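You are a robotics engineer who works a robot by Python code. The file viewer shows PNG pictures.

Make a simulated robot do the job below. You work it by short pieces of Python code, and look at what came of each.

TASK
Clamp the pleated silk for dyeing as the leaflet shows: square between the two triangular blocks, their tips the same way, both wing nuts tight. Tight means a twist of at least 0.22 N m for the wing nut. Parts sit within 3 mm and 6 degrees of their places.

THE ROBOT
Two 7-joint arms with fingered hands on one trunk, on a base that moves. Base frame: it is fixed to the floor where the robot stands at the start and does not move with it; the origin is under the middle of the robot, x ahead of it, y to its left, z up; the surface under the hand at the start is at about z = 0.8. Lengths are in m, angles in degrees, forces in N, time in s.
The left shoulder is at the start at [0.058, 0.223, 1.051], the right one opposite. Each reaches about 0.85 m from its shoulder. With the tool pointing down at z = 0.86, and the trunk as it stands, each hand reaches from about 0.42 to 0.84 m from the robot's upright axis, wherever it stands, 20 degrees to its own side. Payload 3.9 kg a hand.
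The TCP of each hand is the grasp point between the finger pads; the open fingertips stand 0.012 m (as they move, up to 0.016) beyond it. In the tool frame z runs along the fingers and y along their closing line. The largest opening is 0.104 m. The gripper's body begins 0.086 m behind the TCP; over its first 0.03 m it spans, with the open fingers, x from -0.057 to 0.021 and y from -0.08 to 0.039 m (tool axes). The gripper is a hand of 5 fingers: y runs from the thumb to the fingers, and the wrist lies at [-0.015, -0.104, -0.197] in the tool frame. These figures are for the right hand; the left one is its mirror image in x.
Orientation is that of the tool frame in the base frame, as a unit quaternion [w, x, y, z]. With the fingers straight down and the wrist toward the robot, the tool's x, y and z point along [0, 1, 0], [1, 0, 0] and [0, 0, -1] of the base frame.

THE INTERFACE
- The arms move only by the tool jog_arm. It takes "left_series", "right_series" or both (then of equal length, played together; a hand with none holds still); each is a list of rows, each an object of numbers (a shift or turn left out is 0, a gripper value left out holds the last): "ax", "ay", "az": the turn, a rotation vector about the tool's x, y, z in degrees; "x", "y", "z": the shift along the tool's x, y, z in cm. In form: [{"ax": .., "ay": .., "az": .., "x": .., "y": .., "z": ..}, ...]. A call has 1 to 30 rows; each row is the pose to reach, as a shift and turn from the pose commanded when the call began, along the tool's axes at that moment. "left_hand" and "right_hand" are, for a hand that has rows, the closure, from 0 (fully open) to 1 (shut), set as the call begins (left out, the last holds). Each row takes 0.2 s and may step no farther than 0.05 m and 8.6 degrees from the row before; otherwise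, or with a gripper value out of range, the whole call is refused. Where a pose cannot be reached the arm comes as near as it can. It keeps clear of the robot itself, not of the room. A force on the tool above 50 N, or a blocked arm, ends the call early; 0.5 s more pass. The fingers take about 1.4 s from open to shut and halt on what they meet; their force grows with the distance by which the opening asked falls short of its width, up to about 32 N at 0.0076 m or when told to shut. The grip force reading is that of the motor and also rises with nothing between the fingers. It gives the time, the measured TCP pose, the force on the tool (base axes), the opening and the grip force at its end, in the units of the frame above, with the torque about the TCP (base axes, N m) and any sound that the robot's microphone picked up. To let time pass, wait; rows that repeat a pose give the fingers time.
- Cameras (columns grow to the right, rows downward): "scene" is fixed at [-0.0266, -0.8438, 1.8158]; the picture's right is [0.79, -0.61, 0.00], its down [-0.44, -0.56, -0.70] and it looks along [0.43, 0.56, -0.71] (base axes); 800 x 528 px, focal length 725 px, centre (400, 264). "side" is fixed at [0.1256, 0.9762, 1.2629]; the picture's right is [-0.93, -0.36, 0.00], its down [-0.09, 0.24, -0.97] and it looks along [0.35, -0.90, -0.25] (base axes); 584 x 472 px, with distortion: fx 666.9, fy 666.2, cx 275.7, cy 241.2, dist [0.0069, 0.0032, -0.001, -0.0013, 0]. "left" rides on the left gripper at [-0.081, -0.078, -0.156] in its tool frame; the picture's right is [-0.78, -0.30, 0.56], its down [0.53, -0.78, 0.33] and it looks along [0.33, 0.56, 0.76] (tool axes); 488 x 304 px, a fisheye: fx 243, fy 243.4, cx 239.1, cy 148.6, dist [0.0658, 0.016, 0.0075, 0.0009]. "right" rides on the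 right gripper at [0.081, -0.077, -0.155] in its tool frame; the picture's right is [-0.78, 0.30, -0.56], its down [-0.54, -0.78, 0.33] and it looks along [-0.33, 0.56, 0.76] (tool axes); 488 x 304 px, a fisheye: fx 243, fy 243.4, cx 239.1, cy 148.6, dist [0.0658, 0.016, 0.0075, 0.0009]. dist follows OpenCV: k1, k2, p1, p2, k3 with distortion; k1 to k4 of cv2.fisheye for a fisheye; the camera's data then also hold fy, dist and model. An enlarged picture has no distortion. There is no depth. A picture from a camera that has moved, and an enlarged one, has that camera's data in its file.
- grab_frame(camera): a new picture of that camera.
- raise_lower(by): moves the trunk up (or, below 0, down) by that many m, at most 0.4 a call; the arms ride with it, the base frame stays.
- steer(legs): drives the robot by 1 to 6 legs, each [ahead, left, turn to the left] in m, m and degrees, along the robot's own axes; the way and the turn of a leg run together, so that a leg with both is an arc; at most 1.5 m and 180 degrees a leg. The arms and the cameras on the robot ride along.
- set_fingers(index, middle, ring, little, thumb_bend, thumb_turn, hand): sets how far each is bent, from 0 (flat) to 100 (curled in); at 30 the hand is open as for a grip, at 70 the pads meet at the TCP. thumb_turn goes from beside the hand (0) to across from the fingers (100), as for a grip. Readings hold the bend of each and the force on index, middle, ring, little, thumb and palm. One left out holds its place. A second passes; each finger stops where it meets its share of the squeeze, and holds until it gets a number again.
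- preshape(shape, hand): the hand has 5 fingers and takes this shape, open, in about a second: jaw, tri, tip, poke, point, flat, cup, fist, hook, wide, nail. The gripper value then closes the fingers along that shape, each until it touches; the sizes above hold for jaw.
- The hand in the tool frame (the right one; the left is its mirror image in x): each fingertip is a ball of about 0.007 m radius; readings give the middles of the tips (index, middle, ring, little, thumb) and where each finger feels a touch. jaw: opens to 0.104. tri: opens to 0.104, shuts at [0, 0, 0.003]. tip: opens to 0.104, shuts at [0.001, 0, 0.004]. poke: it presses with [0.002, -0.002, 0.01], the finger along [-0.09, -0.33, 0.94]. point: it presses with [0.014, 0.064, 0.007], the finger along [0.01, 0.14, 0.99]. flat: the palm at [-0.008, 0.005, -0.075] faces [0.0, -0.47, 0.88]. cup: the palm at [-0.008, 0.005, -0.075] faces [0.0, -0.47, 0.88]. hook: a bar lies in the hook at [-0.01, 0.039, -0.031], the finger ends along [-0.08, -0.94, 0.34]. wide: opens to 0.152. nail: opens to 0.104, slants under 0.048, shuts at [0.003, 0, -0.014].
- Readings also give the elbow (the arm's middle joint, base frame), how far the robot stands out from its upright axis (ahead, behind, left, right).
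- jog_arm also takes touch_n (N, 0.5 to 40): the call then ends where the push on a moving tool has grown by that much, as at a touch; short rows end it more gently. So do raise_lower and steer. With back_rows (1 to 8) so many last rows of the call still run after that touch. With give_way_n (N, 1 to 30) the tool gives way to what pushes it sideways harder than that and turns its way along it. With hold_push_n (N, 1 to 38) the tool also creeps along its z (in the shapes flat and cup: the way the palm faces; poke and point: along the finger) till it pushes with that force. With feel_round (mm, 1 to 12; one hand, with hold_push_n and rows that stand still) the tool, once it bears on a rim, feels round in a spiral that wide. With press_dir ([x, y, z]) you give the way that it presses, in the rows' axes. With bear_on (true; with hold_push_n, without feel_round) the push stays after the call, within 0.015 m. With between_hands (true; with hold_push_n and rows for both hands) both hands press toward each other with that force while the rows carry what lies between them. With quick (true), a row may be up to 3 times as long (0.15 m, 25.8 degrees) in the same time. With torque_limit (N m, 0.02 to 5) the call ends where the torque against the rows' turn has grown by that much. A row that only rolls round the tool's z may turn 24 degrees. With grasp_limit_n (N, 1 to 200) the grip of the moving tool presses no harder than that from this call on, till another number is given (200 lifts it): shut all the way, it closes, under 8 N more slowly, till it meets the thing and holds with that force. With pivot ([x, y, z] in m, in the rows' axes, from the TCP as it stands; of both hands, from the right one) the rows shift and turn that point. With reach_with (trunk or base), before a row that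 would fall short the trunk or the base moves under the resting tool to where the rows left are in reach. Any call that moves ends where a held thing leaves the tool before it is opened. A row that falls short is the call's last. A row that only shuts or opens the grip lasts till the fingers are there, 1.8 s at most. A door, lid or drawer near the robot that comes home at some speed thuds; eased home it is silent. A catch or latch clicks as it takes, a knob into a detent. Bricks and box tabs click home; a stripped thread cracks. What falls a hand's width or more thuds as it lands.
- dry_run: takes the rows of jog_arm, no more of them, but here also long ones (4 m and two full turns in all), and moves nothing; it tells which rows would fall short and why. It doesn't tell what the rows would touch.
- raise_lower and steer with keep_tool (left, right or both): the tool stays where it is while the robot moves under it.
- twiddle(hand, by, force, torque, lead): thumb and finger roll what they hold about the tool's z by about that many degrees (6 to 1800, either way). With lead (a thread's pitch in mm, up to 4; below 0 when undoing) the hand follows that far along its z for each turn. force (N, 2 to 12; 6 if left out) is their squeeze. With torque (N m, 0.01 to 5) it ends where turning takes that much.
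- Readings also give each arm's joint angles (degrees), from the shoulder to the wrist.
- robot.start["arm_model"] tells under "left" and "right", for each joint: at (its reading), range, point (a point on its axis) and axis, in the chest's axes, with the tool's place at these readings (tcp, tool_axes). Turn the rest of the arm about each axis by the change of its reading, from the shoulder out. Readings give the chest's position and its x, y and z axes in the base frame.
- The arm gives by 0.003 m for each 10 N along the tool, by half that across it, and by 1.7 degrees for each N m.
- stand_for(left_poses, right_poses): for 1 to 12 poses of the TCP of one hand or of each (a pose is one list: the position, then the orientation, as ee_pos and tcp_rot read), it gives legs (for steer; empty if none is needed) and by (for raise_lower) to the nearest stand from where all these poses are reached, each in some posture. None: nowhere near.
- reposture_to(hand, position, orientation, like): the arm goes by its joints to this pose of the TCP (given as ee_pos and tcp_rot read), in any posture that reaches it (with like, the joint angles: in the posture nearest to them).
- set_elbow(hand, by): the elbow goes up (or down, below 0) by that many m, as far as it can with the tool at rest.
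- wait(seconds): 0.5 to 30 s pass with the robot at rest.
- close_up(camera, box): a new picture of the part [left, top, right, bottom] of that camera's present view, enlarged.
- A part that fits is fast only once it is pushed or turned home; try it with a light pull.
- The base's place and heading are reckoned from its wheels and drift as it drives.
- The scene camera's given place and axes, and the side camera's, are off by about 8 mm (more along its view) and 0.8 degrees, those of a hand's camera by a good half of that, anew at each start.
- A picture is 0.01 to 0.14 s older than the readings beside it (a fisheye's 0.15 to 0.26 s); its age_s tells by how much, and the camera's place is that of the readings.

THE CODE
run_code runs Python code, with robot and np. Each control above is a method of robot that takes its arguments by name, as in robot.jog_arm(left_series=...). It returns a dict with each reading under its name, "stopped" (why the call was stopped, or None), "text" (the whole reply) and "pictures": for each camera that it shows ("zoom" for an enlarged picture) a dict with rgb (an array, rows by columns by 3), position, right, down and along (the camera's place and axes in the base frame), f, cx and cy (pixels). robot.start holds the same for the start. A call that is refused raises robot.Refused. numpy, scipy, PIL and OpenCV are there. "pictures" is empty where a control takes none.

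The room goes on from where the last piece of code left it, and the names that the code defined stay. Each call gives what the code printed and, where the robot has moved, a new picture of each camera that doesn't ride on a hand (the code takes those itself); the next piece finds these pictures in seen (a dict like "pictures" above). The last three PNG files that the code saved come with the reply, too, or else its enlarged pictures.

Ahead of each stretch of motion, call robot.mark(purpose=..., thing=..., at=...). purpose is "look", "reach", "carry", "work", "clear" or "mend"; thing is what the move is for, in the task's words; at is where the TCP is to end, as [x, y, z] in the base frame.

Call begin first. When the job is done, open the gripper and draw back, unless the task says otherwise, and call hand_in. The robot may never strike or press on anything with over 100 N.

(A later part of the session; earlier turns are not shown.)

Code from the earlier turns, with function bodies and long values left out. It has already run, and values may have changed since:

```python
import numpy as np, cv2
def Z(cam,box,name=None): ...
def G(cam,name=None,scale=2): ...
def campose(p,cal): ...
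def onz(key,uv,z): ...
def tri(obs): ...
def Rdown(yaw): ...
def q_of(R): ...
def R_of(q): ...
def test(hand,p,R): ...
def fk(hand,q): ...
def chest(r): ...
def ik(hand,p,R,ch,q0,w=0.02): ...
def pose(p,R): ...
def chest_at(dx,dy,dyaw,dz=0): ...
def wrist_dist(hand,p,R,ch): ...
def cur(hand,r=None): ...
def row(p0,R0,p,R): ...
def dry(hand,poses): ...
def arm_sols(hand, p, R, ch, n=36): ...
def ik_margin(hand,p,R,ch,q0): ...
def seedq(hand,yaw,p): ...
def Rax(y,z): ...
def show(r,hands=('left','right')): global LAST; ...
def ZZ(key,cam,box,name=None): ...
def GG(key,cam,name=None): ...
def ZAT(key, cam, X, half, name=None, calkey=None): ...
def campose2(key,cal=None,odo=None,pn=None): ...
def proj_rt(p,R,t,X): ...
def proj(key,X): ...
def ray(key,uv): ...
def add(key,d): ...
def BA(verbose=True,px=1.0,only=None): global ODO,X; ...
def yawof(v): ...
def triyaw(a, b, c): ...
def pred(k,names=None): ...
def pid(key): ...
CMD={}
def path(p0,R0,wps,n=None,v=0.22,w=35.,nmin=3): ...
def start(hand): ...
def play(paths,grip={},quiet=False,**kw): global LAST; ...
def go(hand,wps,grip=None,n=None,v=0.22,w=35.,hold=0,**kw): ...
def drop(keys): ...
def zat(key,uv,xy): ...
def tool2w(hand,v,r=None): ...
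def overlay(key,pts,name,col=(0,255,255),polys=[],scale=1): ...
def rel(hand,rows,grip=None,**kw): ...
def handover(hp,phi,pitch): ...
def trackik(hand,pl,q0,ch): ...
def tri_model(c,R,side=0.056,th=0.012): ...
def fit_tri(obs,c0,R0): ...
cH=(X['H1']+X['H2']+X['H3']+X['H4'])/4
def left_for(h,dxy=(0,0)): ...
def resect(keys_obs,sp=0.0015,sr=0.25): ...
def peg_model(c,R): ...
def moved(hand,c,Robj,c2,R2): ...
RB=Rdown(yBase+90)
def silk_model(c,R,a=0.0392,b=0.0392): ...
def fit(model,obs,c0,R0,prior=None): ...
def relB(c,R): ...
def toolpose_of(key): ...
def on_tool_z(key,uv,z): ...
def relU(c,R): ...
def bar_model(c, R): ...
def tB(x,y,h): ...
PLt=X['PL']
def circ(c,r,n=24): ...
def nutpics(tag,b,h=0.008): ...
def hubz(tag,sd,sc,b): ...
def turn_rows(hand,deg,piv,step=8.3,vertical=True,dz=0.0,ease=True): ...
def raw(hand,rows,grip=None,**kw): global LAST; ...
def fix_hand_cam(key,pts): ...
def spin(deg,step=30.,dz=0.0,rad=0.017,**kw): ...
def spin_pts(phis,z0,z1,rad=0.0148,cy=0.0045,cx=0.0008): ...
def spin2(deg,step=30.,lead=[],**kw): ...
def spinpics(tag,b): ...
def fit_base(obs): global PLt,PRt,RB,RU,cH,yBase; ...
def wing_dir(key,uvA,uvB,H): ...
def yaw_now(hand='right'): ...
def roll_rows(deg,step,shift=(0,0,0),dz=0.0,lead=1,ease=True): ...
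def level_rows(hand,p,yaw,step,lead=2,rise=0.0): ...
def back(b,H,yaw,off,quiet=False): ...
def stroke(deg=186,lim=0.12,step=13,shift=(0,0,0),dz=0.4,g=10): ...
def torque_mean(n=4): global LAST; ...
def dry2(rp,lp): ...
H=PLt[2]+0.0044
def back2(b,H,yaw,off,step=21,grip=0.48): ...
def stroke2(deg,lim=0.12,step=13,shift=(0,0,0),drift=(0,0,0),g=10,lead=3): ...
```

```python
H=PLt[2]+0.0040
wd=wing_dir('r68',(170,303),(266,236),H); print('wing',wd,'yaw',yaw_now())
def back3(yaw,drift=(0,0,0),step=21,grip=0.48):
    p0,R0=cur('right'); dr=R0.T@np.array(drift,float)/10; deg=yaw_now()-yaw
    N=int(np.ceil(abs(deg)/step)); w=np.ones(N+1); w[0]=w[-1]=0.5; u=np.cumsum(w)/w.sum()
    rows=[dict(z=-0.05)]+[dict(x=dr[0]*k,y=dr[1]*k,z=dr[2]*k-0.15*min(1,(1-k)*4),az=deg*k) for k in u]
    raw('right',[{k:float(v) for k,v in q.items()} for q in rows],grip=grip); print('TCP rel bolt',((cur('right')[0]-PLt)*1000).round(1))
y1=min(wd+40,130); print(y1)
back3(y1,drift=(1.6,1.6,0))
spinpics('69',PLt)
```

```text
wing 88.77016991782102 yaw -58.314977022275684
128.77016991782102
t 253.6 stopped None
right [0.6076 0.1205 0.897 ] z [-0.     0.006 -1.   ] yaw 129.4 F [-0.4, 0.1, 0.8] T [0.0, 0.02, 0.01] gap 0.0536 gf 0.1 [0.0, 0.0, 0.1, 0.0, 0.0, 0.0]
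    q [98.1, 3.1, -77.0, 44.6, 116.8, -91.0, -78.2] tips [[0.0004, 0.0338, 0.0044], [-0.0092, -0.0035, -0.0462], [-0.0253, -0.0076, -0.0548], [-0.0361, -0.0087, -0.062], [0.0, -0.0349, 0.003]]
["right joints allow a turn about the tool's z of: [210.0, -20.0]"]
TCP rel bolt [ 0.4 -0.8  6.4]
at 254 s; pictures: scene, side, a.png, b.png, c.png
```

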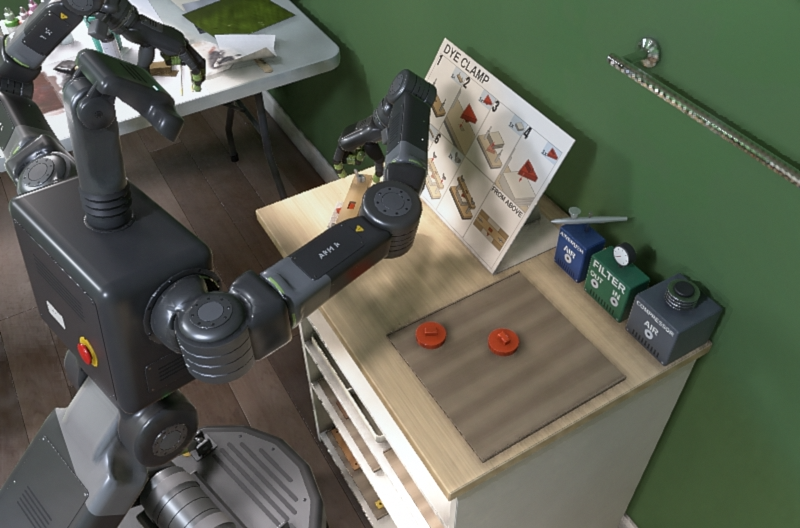

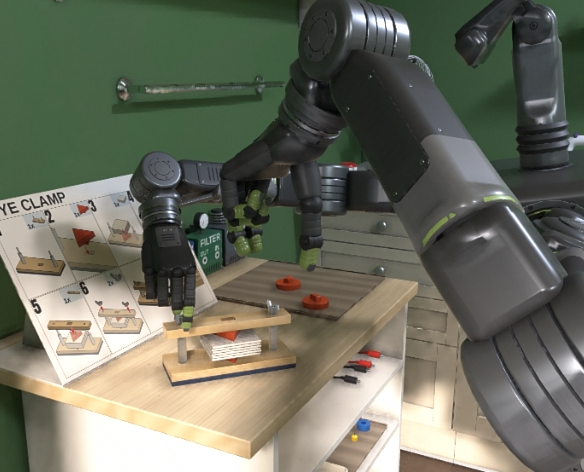

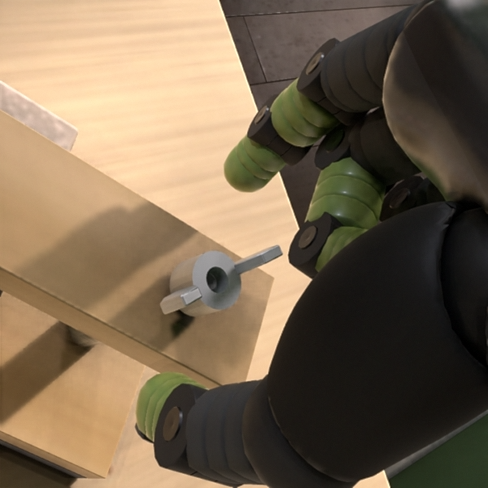

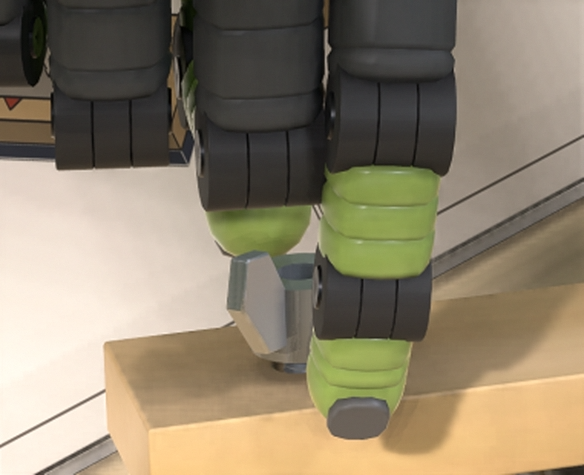

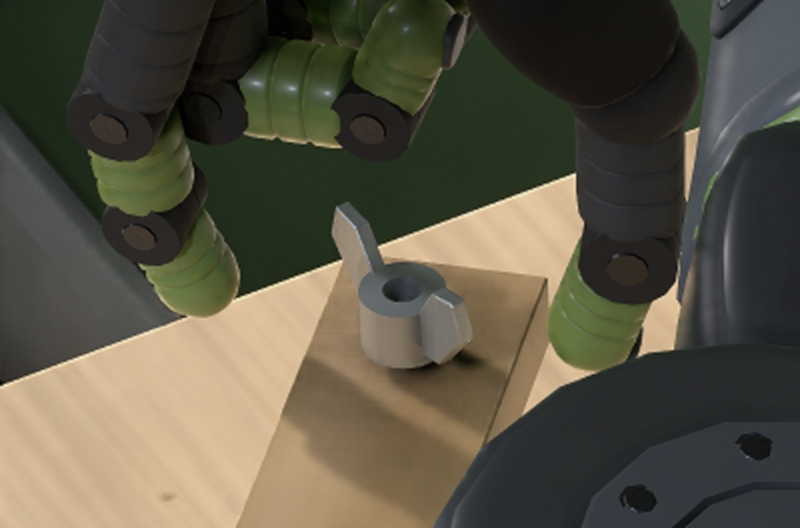

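```python
def cycle(shift=(0,0,0),drift=(-0.3,0.2,0),yend=-58,ystart=129):
    r=stroke2(yaw_now()-yend,shift=shift,drift=drift)
    F=np.array(r['right_force'])
    if r['stopped'] or np.linalg.norm(F[:2])>7: print('HALT',r['stopped'],F); return False
    back3(ystart,drift=-np.array(drift)); return True
ok=cycle(shift=(-0.7,0.3,0.3))
if ok: ok=cycle(shift=(0,0,0.3))
spinpics('70',PLt)
```

```text
t 260.2 stopped None
right [0.608  0.1208 0.8962] z [ 0.014  0.002 -1.   ] yaw -58.3 F [1.8, -3.1, 0.1] T [-0.04, -0.03, 0.05] gap 0.0084 gf 9.6 [12.0, 0.1, 0.0, 0.1, 8.1, 0.0]
    q [109.2, -10.3, -97.7, 59.4, 74.9, -112.0, 130.2] tips [[0.0015, 0.0097, 0.0048], [-0.0088, -0.0019, -0.0581], [-0.0252, -0.0038, -0.066], [-0.037, -0.0063, -0.0707], [-0.0001, -0.0148, 0.002]]
["right joints allow a turn about the tool's z of: [20.0, -200.0]"]
TCP rel bolt [ 0.8 -0.5  5.6]
t 264.4 stopped None
right [0.6065 0.1229 0.8989] z [ 0.002  0.005 -1.   ] yaw 129.4 F [-0.9, -0.3, 0.1] T [0.04, -0.03, 0.0] gap 0.0546 gf 0.1 [0.0, 0.0, 0.0, 0.1, 0.0, 0.0]
    q [97.3, 2.8, -74.8, 44.8, 114.5, -91.7, -77.5] tips [[-0.0001, 0.0335, 0.0039], [-0.008, -0.0038, -0.0472], [-0.0257, -0.0069, -0.0551], [-0.0356, -0.008, -0.0631], [-0.0003, -0.0349, 0.0033]]
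["right joints allow a turn about the tool's z of: [210.0, -20.0]"]
TCP rel bolt [-0.7  1.6  8.3]
t 270.6 stopped None
right [0.6099 0.1212 0.8972] z [ 0.016  0.002 -1.   ] yaw -58.1 F [-0.3, -2.8, -0.2] T [-0.02, -0.01, 0.04] gap 0.0083 gf 9.8 [10.8, 0.0, 0.0, 0.0, 9.5, 0.1]
    q [108.1, -10.4, -96.6, 58.9, 73.3, -112.4, 129.6] tips [[0.0009, 0.01, 0.0046], [-0.0081, -0.0016, -0.0577], [-0.0238, -0.0036, -0.0658], [-0.0362, -0.0054, -0.0702], [-0.0006, -0.0138, 0.003]]
["right joints allow a turn about the tool's z of: [20.0, -200.0]"]
TCP rel bolt [ 2.7 -0.1  6.6]
t 275.1 stopped None
right [0.6078 0.1229 0.8969] z [ 0.001  0.003 -1.   ] yaw 128.9 F [0.0, 0.0, 1.1] T [0.01, 0.0, 0.05] gap 0.0547 gf 0.0 [0.0, 0.1, 0.1, 0.1, 0.0, 0.0]
    q [98.3, 3.1, -76.9, 44.8, 116.5, -90.7, -77.4] tips [[-0.0001, 0.0339, 0.0044], [-0.008, -0.0037, -0.0477], [-0.0249, -0.0069, -0.0547], [-0.0365, -0.008, -0.0619], [0.0004, -0.0345, 0.0036]]
["right joints allow a turn about the tool's z of: [210.0, -20.0]"]
TCP rel bolt [0.6 1.6 6.3]
at 275 s; pictures: scene, side, a.png, b.png, c.png
```

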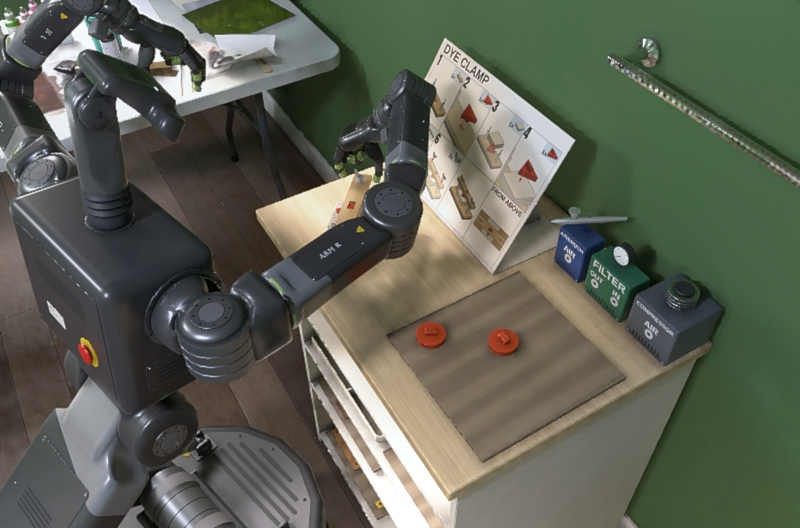

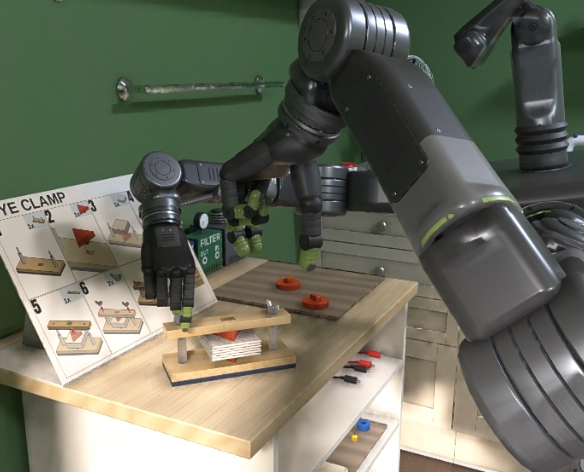

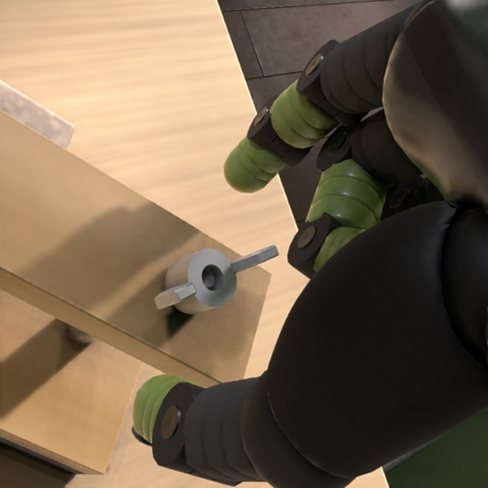

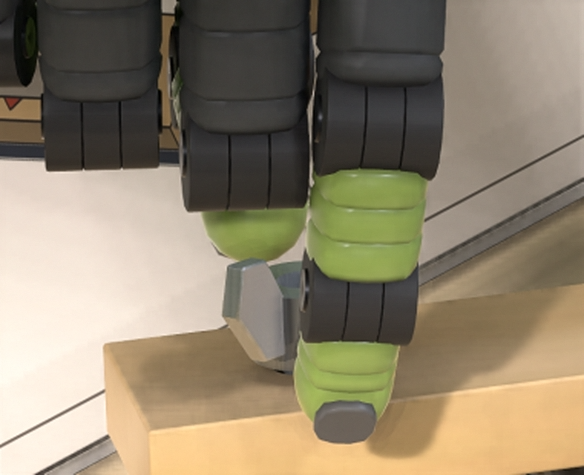

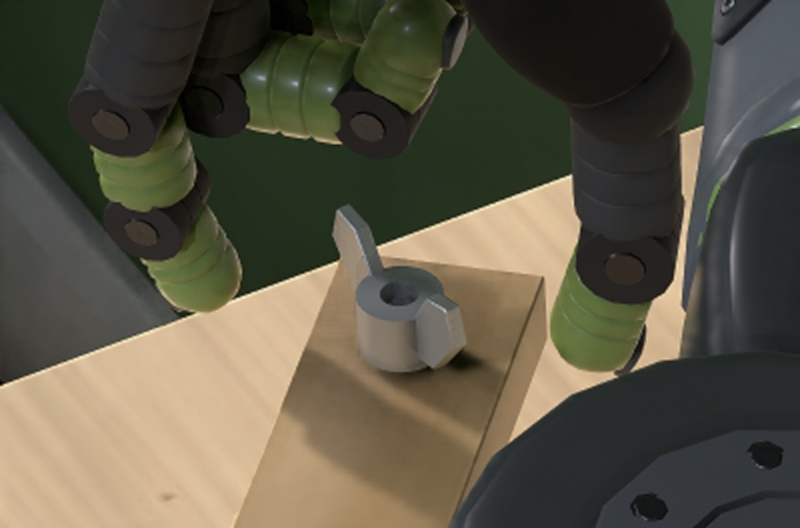

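```python
for i in range(3):
    ok=cycle(shift=(0,-0.4 if i==0 else 0,0.3 if i==0 else 0.1),drift=(-0.7,-0.4,0))
    if not ok: break
spinpics('71',PLt)
```

```text
t 281.2 stopped None
right [0.6076 0.1196 0.8972] z [ 0.01   0.001 -1.   ] yaw -57.8 F [-0.9, -1.6, 1.1] T [-0.01, 0.01, 0.05] gap 0.0077 gf 10.5 [10.9, 0.1, 0.0, 0.0, 10.1, 0.0]
    q [108.2, -10.2, -96.4, 59.4, 73.3, -112.6, 129.4] tips [[0.002, 0.0107, 0.0051], [-0.0084, -0.0026, -0.0583], [-0.0249, -0.0048, -0.0658], [-0.0366, -0.004, -0.0714], [0.0012, -0.0127, 0.003]]
["right joints allow a turn about the tool's z of: [20.0, -200.0]"]
TCP rel bolt [ 0.4 -1.7  6.6]
t 285.2 stopped None
right [0.6075 0.1207 0.8965] z [ 0.002  0.005 -1.   ] yaw 128.9 F [0.9, 0.1, 0.5] T [0.01, 0.0, -0.02] gap 0.0563 gf 0.0 [0.1, 0.0, 0.0, 0.1, 0.1, 0.1]
    q [98.7, 3.5, -77.3, 45.4, 117.0, -90.6, -77.4] tips [[0.0008, 0.0348, 0.0049], [-0.0094, -0.0035, -0.0468], [-0.0244, -0.0076, -0.0561], [-0.0361, -0.0075, -0.0621], [0.0006, -0.0365, 0.0031]]
["right joints allow a turn about the tool's z of: [210.0, -20.0]"]
TCP rel bolt [ 0.3 -0.6  5.9]
t 291.2 stopped None
right [0.6086 0.1201 0.8964] z [ 0.007  0.004 -1.   ] yaw -57.8 F [-0.2, -3.2, -0.2] T [-0.01, 0.03, 0.04] gap 0.0087 gf 9.9 [11.1, 0.1, 0.0, 0.0, 9.8, 0.1]
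    q [108.8, -10.1, -96.8, 59.5, 74.1, -112.3, 129.5] tips [[0.0018, 0.0095, 0.0052], [-0.0092, -0.0021, -0.0586], [-0.0247, -0.005, -0.0656], [-0.037, -0.0051, -0.0698], [-0.0004, -0.0143, 0.0032]]
["right joints allow a turn about the tool's z of: [20.0, -200.0]"]
TCP rel bolt [ 1.4 -1.2  5.8]
t 295.3 stopped None
right [0.6072 0.1219 0.8959] z [ 0.002  0.005 -1.   ] yaw 128.9 F [-0.2, 0.0, 0.3] T [-0.02, 0.01, 0.05] gap 0.0544 gf 0.0 [0.1, 0.0, 0.0, 0.0, 0.0, 0.0]
    q [97.0, 2.6, -74.6, 44.3, 114.0, -91.5, -77.4] tips [[-0.0006, 0.0343, 0.0037], [-0.0085, -0.0039, -0.0468], [-0.0248, -0.0078, -0.0555], [-0.0361, -0.0093, -0.0621], [-0.0001, -0.0341, 0.0028]]
["right joints allow a turn about the tool's z of: [210.0, -20.0]"]
TCP rel bolt [0.  0.6 5.3]
t 301.4 stopped None
right [0.6077 0.1208 0.8962] z [ 0.012  0.001 -1.   ] yaw -58.3 F [-1.0, -3.0, 0.2] T [-0.04, -0.02, 0.08] gap 0.0082 gf 9.7 [10.9, 0.0, 0.0, 0.1, 9.6, 0.0]
    q [107.8, -10.3, -96.3, 59.1, 72.9, -112.6, 129.7] tips [[0.0011, 0.0108, 0.0042], [-0.009, -0.0019, -0.0574], [-0.0246, -0.0044, -0.0645], [-0.0374, -0.0046, -0.07], [0.001, -0.0122, 0.0027]]
["right joints allow a turn about the tool's z of: [20.0, -200.0]"]
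TCP rel bolt [ 0.5 -0.5  5.6]
t 305.9 stopped None
right [0.6087 0.1218 0.8959] z [ 0.002  0.005 -1.   ] yaw 129.3 F [-0.1, -0.7, 0.1] T [-0.01, 0.0, -0.02] gap 0.0543 gf 0.0 [0.0, 0.1, 0.0, 0.0, 0.0, 0.1]
    q [97.8, 2.7, -76.2, 44.0, 115.6, -91.3, -78.3] tips [[-0.0004, 0.0336, 0.0041], [-0.0088, -0.0048, -0.0469], [-0.0247, -0.0072, -0.0567], [-0.0365, -0.008, -0.0624], [0.0005, -0.0353, 0.0038]]
["right joints allow a turn about the tool's z of: [210.0, -20.0]"]
TCP rel bolt [1.5 0.5 5.3]
at 306 s; pictures: scene, side, a.png, b.png, c.png
```

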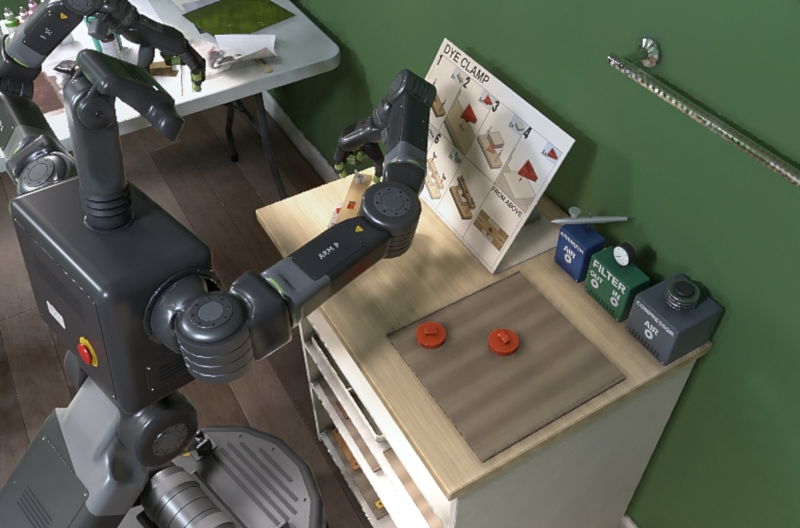

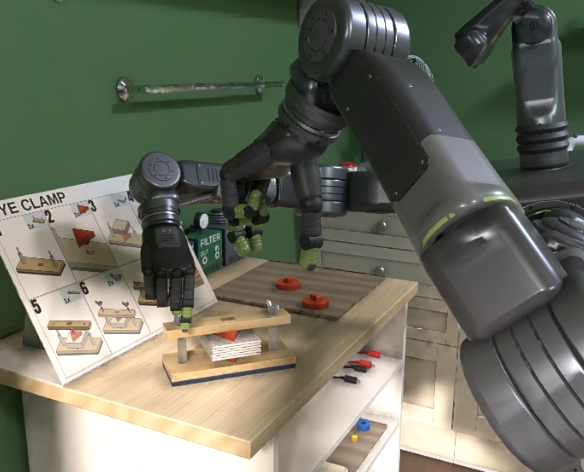

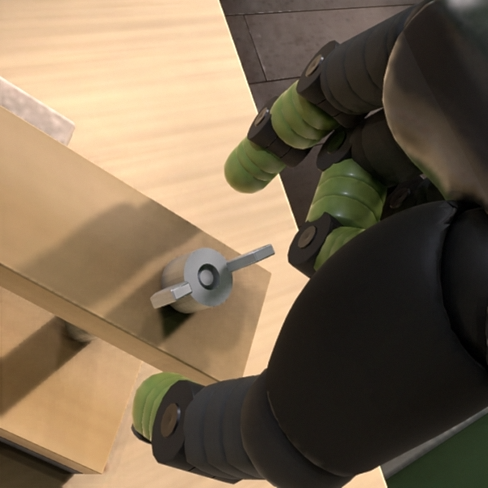

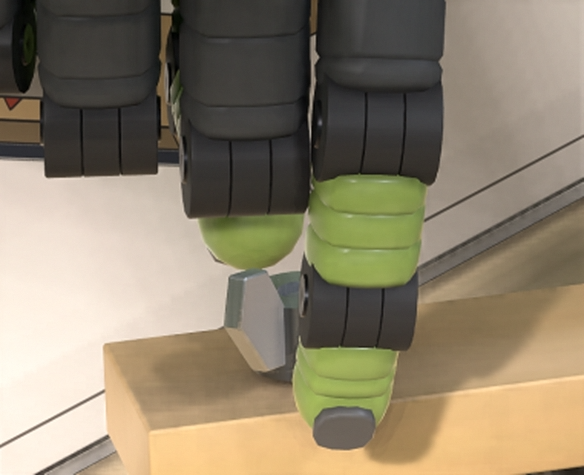

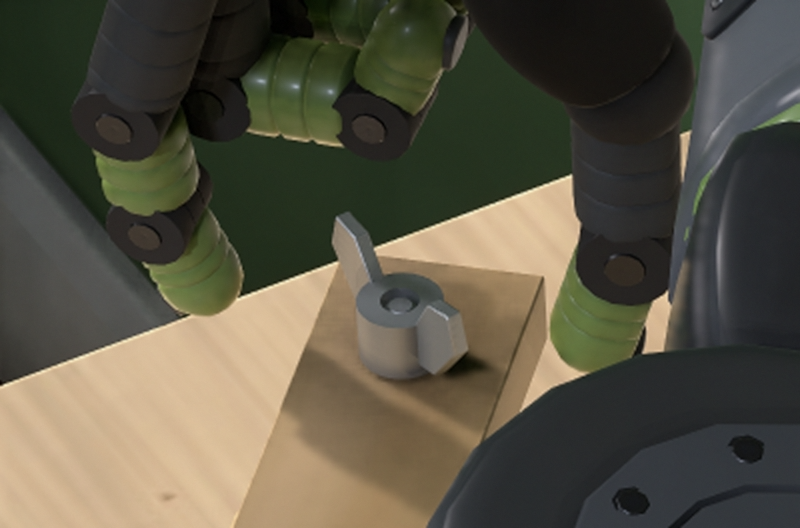

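```python
for i in range(2):
    ok=cycle(shift=(0,0,-0.2 if i==0 else 0),drift=(-0.7,-0.6,0))
    if not ok: break
spinpics('72',PLt)
```

```text
t 311.9 stopped None
right [0.6079 0.1205 0.8956] z [ 0.01   0.003 -1.   ] yaw -57.8 F [-0.8, -2.4, 0.5] T [-0.02, -0.02, 0.04] gap 0.0081 gf 9.9 [10.9, 0.1, 0.0, 0.0, 8.9, 0.0]
    q [108.1, -10.1, -96.5, 59.5, 73.5, -112.4, 129.5] tips [[0.0021, 0.0112, 0.0041], [-0.0083, -0.0019, -0.0586], [-0.0253, -0.0042, -0.0658], [-0.037, -0.0048, -0.071], [-0.0003, -0.0129, 0.003]]
["right joints allow a turn about the tool's z of: [20.0, -200.0]"]
TCP rel bolt [ 0.7 -0.8  5. ]
t 315.9 stopped None
right [0.6065 0.1214 0.8966] z [-0.002  0.006 -1.   ] yaw 129.0 F [0.7, -0.8, -0.2] T [-0.01, 0.01, 0.02] gap 0.0545 gf 0.1 [0.0, 0.1, 0.0, 0.0, 0.1, 0.0]
    q [97.4, 2.9, -75.3, 44.6, 115.2, -91.3, -77.6] tips [[0.0003, 0.0334, 0.0044], [-0.0084, -0.0029, -0.0471], [-0.0247, -0.0062, -0.0552], [-0.0358, -0.0076, -0.0616], [0.0005, -0.0349, 0.0026]]
["right joints allow a turn about the tool's z of: [210.0, -20.0]"]
TCP rel bolt [-0.7  0.1  6. ]
t 321.6 stopped stopped in row 16 (right hand): the torque grew by the amount asked; the commanded pose is now the measured one
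right [0.6083 0.1216 0.897 ] z [ 0.009  0.005 -1.   ] yaw -11.6 F [1.3, -0.8, 1.1] T [-0.03, -0.02, 0.13] gap 0.0104 gf 10.0 [13.6, 0.0, 0.0, 0.0, 12.4, 0.0]
    q [112.5, 4.8, -99.2, 85.9, 66.6, -89.3, 101.2] tips [[0.0007, 0.0109, 0.0037], [-0.0079, -0.0016, -0.0578], [-0.0252, -0.0038, -0.0657], [-0.0363, -0.0065, -0.0697], [-0.0023, -0.0134, 0.0029]]
["right joints allow a turn about the tool's z of: [70.0, -160.0]", 'stopped in row 16 (right hand): the torque grew by the amount asked; the commanded pose is now the measured one']
TCP rel bolt [1.1 0.3 6.4]
HALT stopped in row 16 (right hand): the torque grew by the amount asked; the commanded pose is now the measured one [ 1.3 -0.8  1.1]
at 322 s; pictures: scene, side, a.png, b.png, c.png
```

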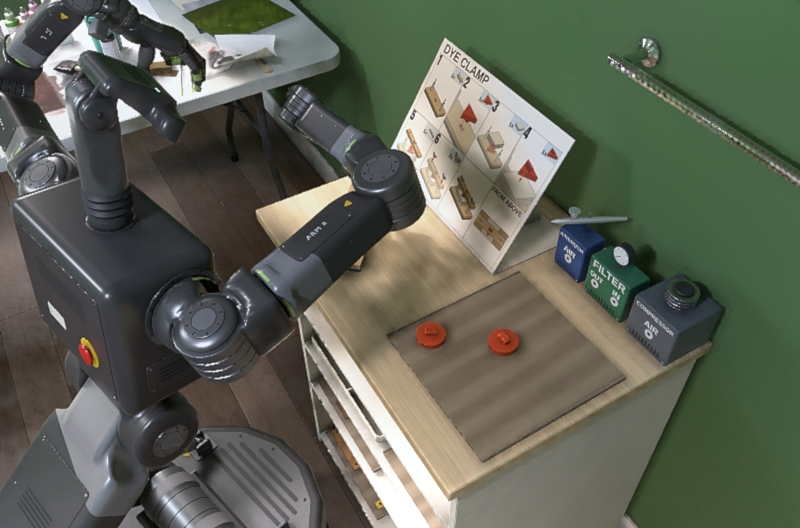

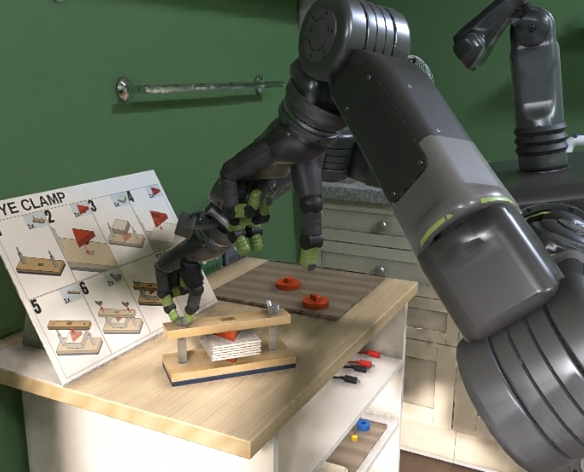

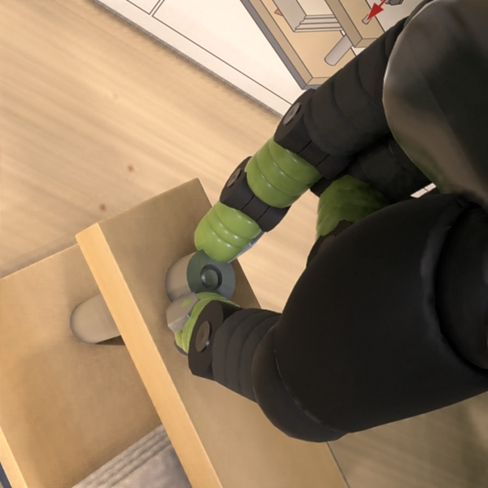

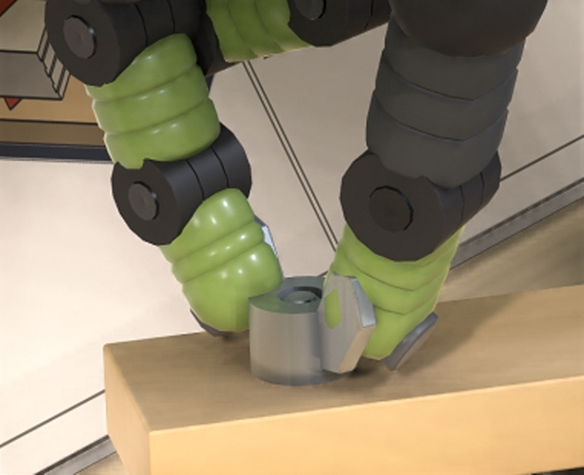

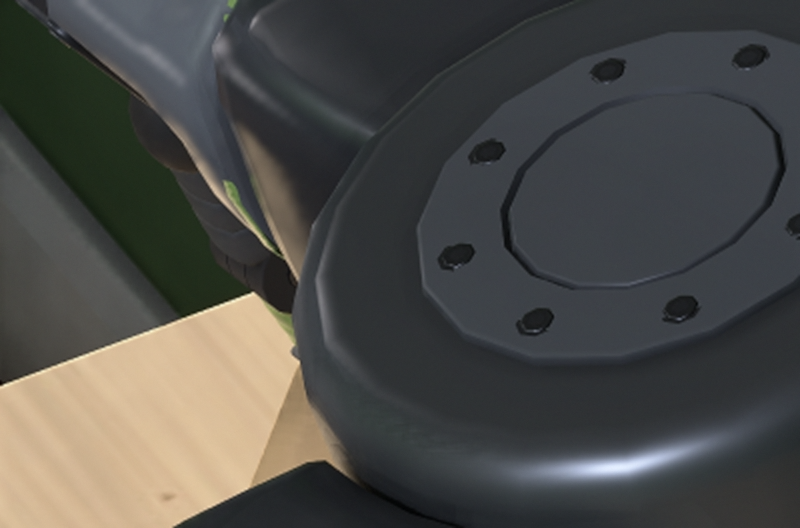

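```python
rows=[dict(az=0.0)]*2+[dict(az=float(a)) for a in np.arange(2,27,2.0)]
r=raw('right',rows,grip=1.0,grasp_limit_n=18,torque_limit=0.24)
torque_mean(2)
spinpics('73',PLt)
```

```text
t 326.6 stopped None
right [0.6067 0.1201 0.8956] z [ 0.011 -0.004 -1.   ] yaw -37.5 F [-0.3, -4.8, -0.2] T [0.08, -0.04, 0.29] gap 0.0085 gf 18.5 [25.5, 0.0, 0.1, 0.1, 27.2, 0.1]
    q [110.0, -3.7, -97.1, 73.1, 69.6, -104.5, 118.0] tips [[0.0023, 0.0105, 0.0039], [-0.0079, -0.0016, -0.0578], [-0.0252, -0.0038, -0.0657], [-0.0363, -0.0065, -0.0697], [-0.003, -0.0109, 0.0026]]
["right joints allow a turn about the tool's z of: [40.0, -180.0]"]
Tz [0.29, 0.28, 0.33] 0.3 F [-0.7, -4.4, 0.7]
at 328 s; pictures: scene, side, a.png, b.png, c.png
```

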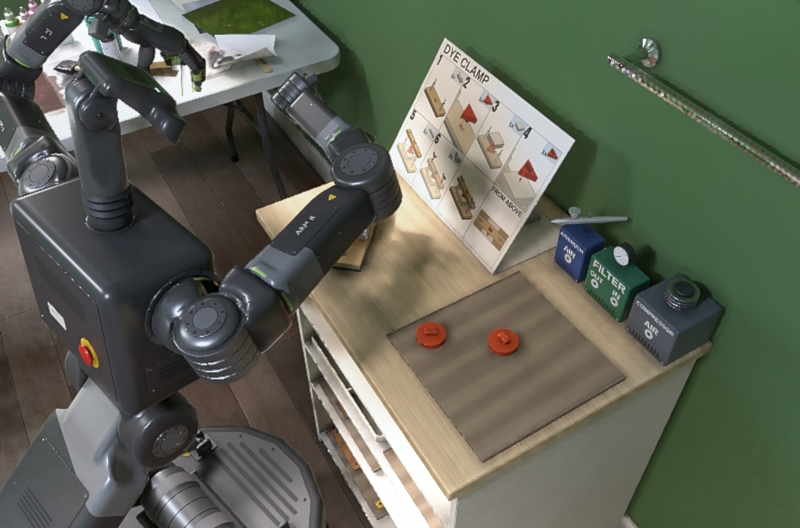

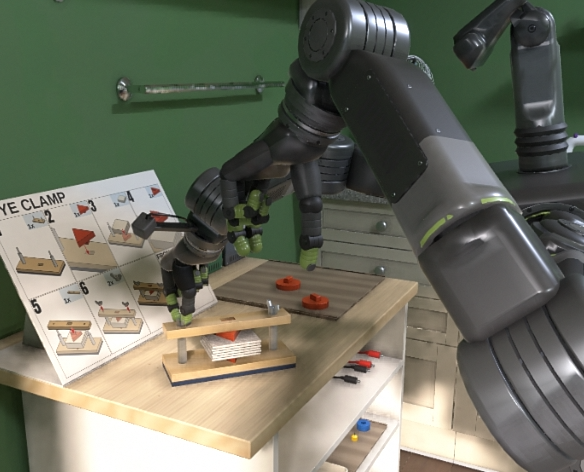

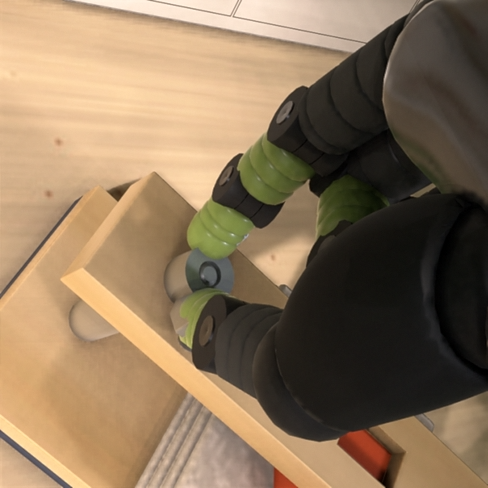

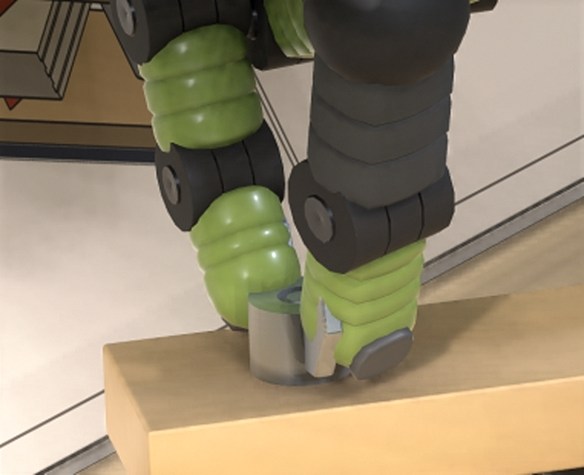

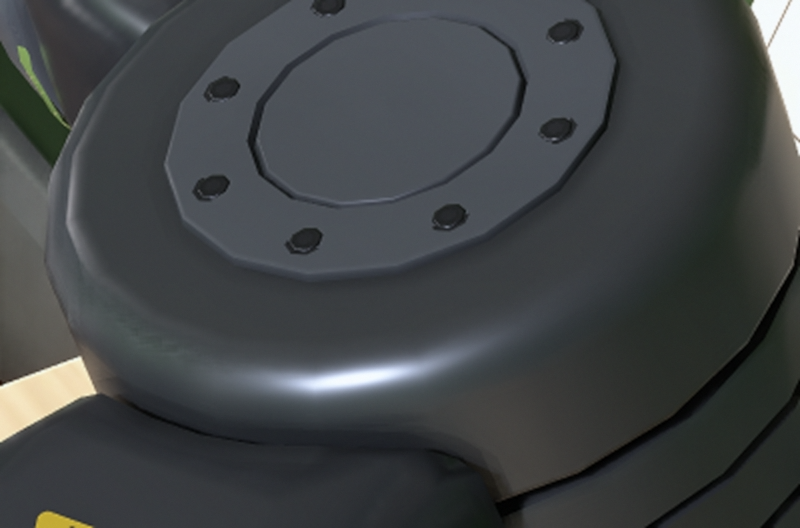

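```python
rows=[dict(az=float(a)) for a in (1.2,2.5,3.8,5,5)]
r=raw('right',rows,torque_limit=0.14)
torque_mean(2)
spinpics('74',PLt)
```

```text
t 328.8 stopped None
right [0.6069 0.1202 0.8956] z [ 0.008  0.001 -1.   ] yaw -42.4 F [-2.6, -2.7, 0.9] T [0.04, -0.13, 0.36] gap 0.0085 gf 17.9 [24.6, 0.1, 0.1, 0.0, 28.2, 0.0]
    q [109.5, -5.1, -96.6, 70.1, 70.4, -106.6, 120.7] tips [[0.0023, 0.0105, 0.0039], [-0.0079, -0.0016, -0.0578], [-0.0252, -0.0038, -0.0657], [-0.0363, -0.0065, -0.0697], [-0.003, -0.0109, 0.0026]]
["right joints allow a turn about the tool's z of: [40.0, -190.0]"]
Tz [0.36, 0.33, 0.35] 0.347 F [-2.8, -1.6, 0.4]
at 330 s; pictures: scene, side, a.png, b.png, c.png
```

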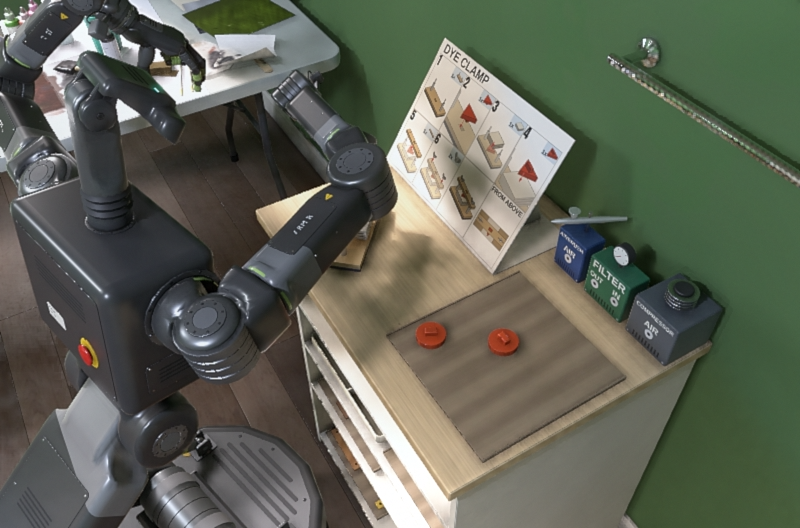

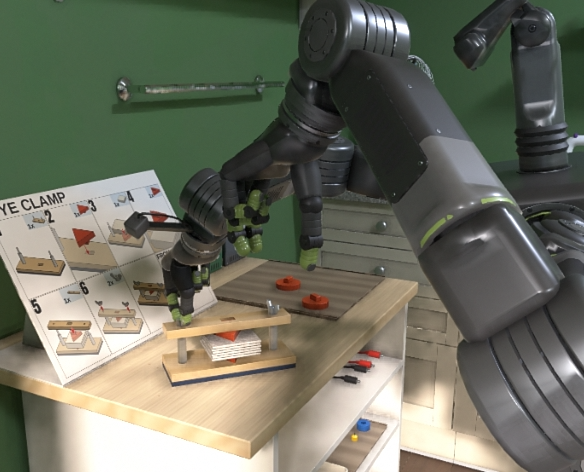

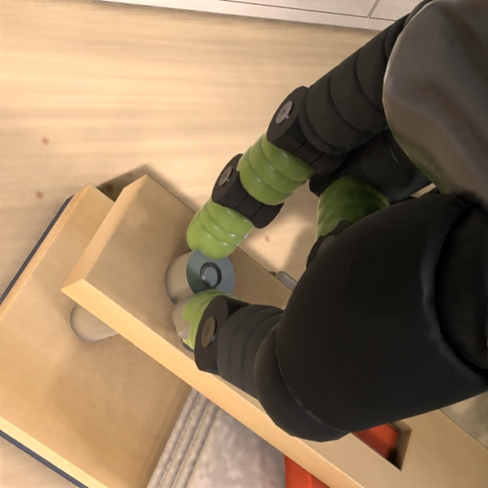

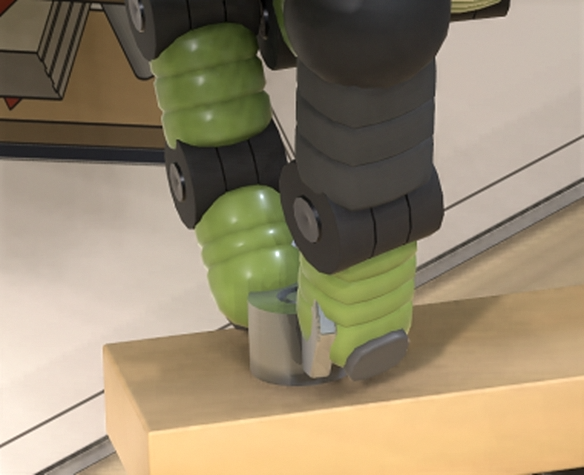

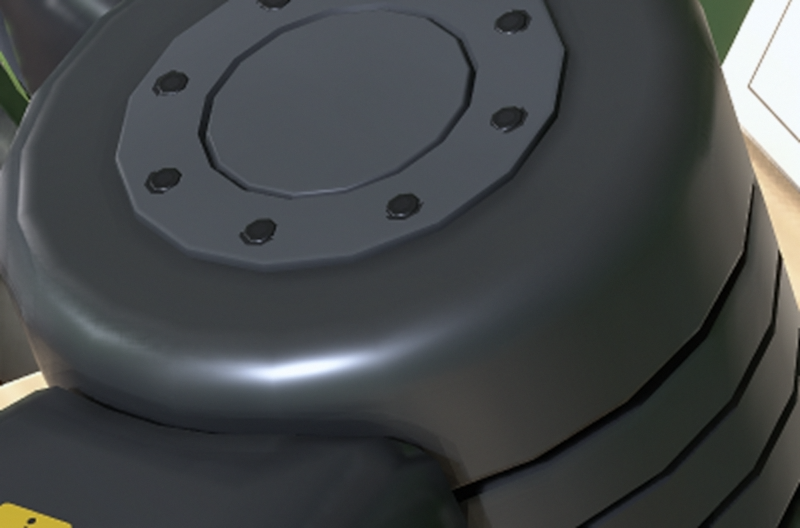

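```python
p,R=cur('right'); y0=yaw_now(); fin=np.array([0.50,-0.20,1.02])
robot.mark(purpose='clear',thing='wing nut',at=fin.tolist())
pl=[(p,Rdown(y0+4)),(p+[0,0,0.001],Rdown(y0+10)),(p+[0,0,0.004],Rdown(y0+16)),(p+[0,0,0.012],Rdown(y0+20)),(p+[0,0,0.025],Rdown(y0+23))]
pl+=path(pl[-1][0],pl[-1][1],[(p+[-0.003,-0.008,0.07],Rdown(y0+29)),(np.array([0.555,-0.03,1.01]),Rdown(5)),(fin,Rdown(20))],n=14)
print(dry('right',pl[::3]+[pl[-1]]).split('\n')[0])
CMD['right']=None
r=play({'right':pl},grip={'right':0.4})
ZZ('sdE','side',[150,285,310,400],'a.png'); ZZ('scE','scene',[300,160,410,280],'b.png'); GG('rE','right','c.png')
```

```text
every row is in reach
right rows 19 err mm [ 1.3 -1.6 -0.8] deg [ 0.3 -0.  -0.5]
t 335.4 stopped None
right [ 0.5013 -0.2016  1.0192] z [ 0.001  0.004 -1.   ] yaw 19.5 F [-0.1, -0.1, -0.3] T [0.01, -0.01, 0.03] gap 0.0634 gf 0.0 [0.0, 0.1, 0.0, 0.1, 0.0, 0.0]
    q [119.3, 73.7, -75.7, 128.3, 89.7, -85.7, 44.5] tips [[-0.0001, 0.0379, 0.0037], [-0.0093, -0.0031, -0.0461], [-0.025, -0.0064, -0.056], [-0.0362, -0.0083, -0.0619], [0.0003, -0.0378, 0.0034]]
["right joints allow a turn about the tool's z of: [140.0, -200.0]"]
at 335 s; pictures: scene, side, a.png, b.png, c.png
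```

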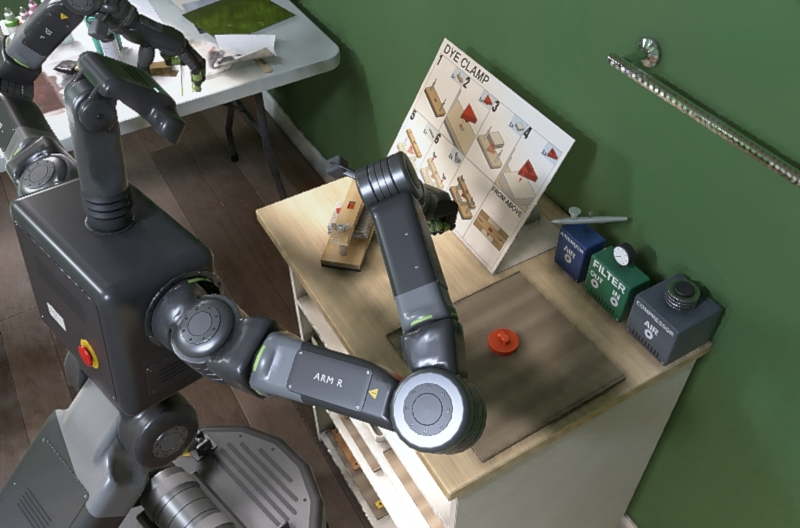

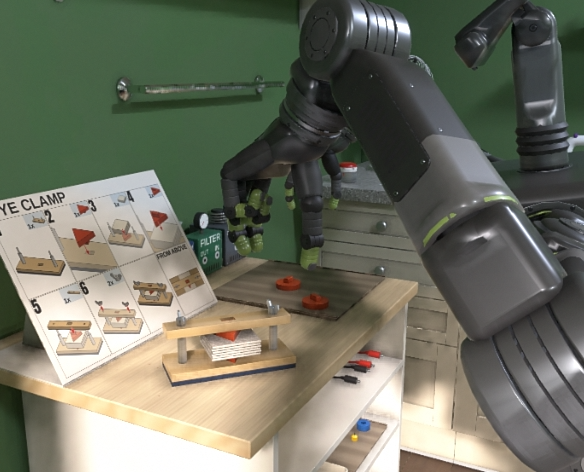

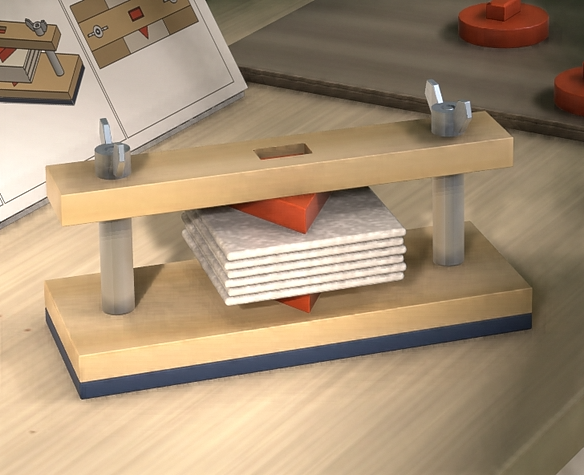

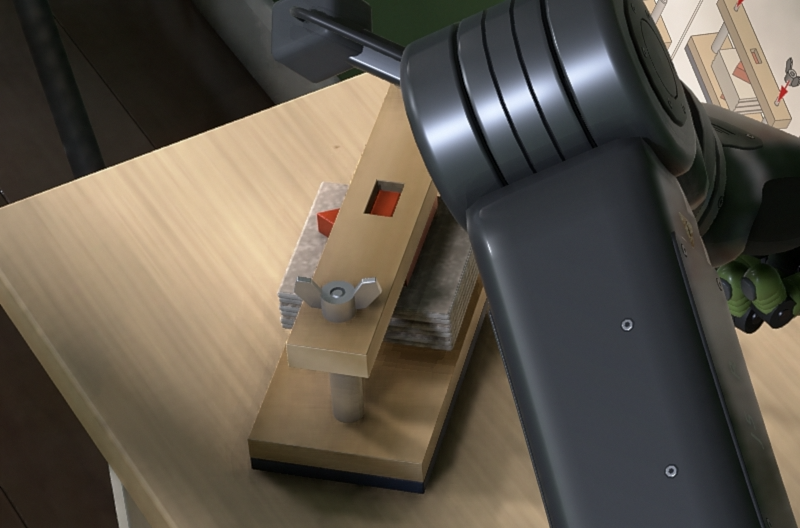

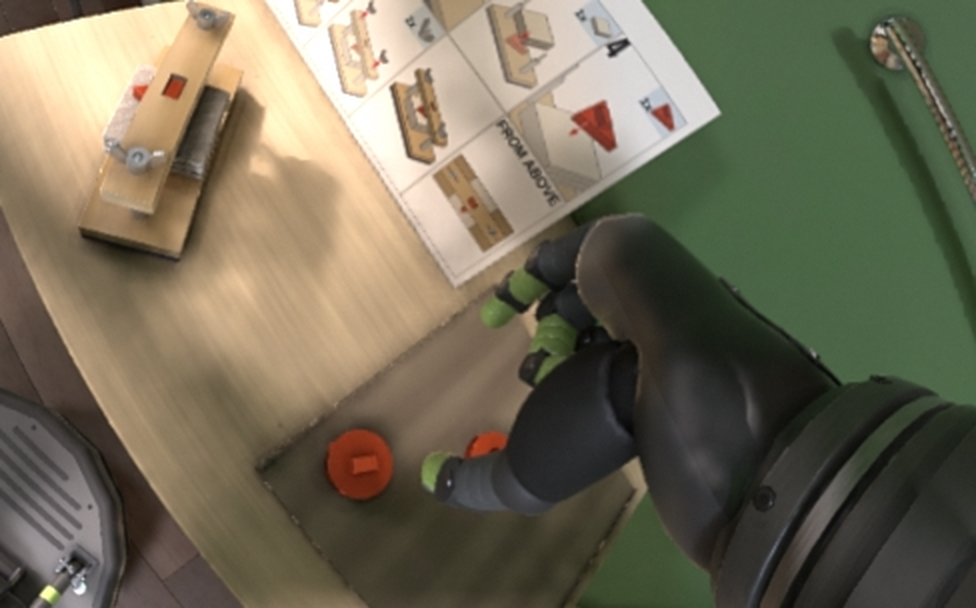

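```python
ZZ('sdE2','side',[190,320,275,380],'a.png'); ZAT('lE','left',cH+[0,0,0.03],50,'b.png'); ZZ('scL','scene',[385,35,585,280],'c.png')
```

```text
at 335 s; pictures: a.png, b.png, c.png
```

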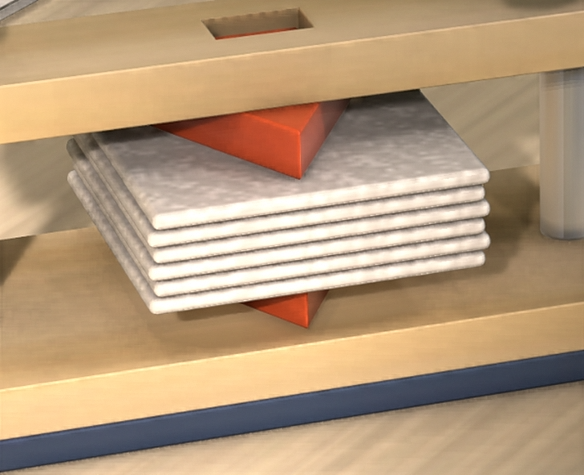

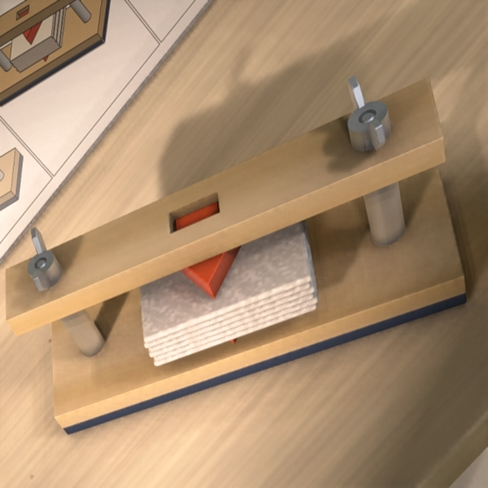

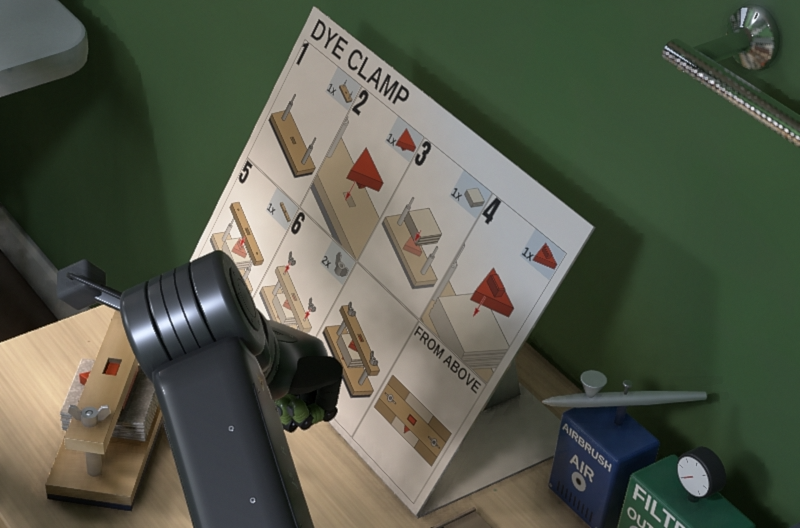

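```python
fit_base({'sdE':{'C1':(45,281),'C2':(80,356),'C3':(532,287),'C3b':(532,328)},'scE':{'C3':(249,440),'C4':(424,465),'C3b':(252,469),'C4b':(425,493)}})
loc=lambda X_: (RB.T@(X_-cH)*1000).round(1)
up=tri({'sdE2':(300,131),'scE':(317,215)}); print('upper tip top',loc(up))
print('upper tip bottom (z=+50.. by side ray on tip xy)',loc(zat('sdE2',(301,180),up)))
lo=onz('sdE2',(307,328),cH[2]); print('lower tip on base',loc(lo))
zS=zat('sdE2',(301,180),up)[2]
cs=[tri({'sdE2':(153,213),'scE':(323,183)}),tri({'sdE2':(489,170),'scE':(279,291)})]
print('silk near corners',[loc(c) for c in cs])
print('silk corners on plane',[loc(onz('sdE2',uv,np.mean([c[2] for c in cs]))) for uv in [(153,213),(489,170),(418,90)]])
print('nut hub tops',loc(tri({'sdE':(450,105),'scE':(338,292)})), loc(zat('sdE',(113,147),PLt)))
```

```text
res [-0.8 -0.1 -0.3  0.2  1.  -0.1  0.  -0.2  0.3 -0.1 -1.2 -0.3  0.6  0.3  0.4  0.6]
base [0.5497 0.0729 0.8184] 40.588851772807196 moved [-1.8223  6.9339  0.    ] -3.2946913869018104 PR [0.4926 0.0241 0.8907] PL [0.6068 0.1217 0.8906]
upper tip top [  0.   31.6 -47.6]
upper tip bottom (z=+50.. by side ray on tip xy) [ -0.3  31.6 -36.1]
lower tip on base [ 0.4 31.9 -0. ]
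silk near corners [array([-35.8,  39.1, -35.7]), array([ 41.5,  39.4, -35.8])]
silk corners on plane [array([-36.2,  37.6, -35.8]), array([ 41.6,  39.9, -35.8]), array([ 41.2, -11.7, -35.8])]
nut hub tops [ 76.1  -0.1 -73.9] [-75.   -0.1 -73.9]
at 335 s; pictures: none, as the robot has not moved
```

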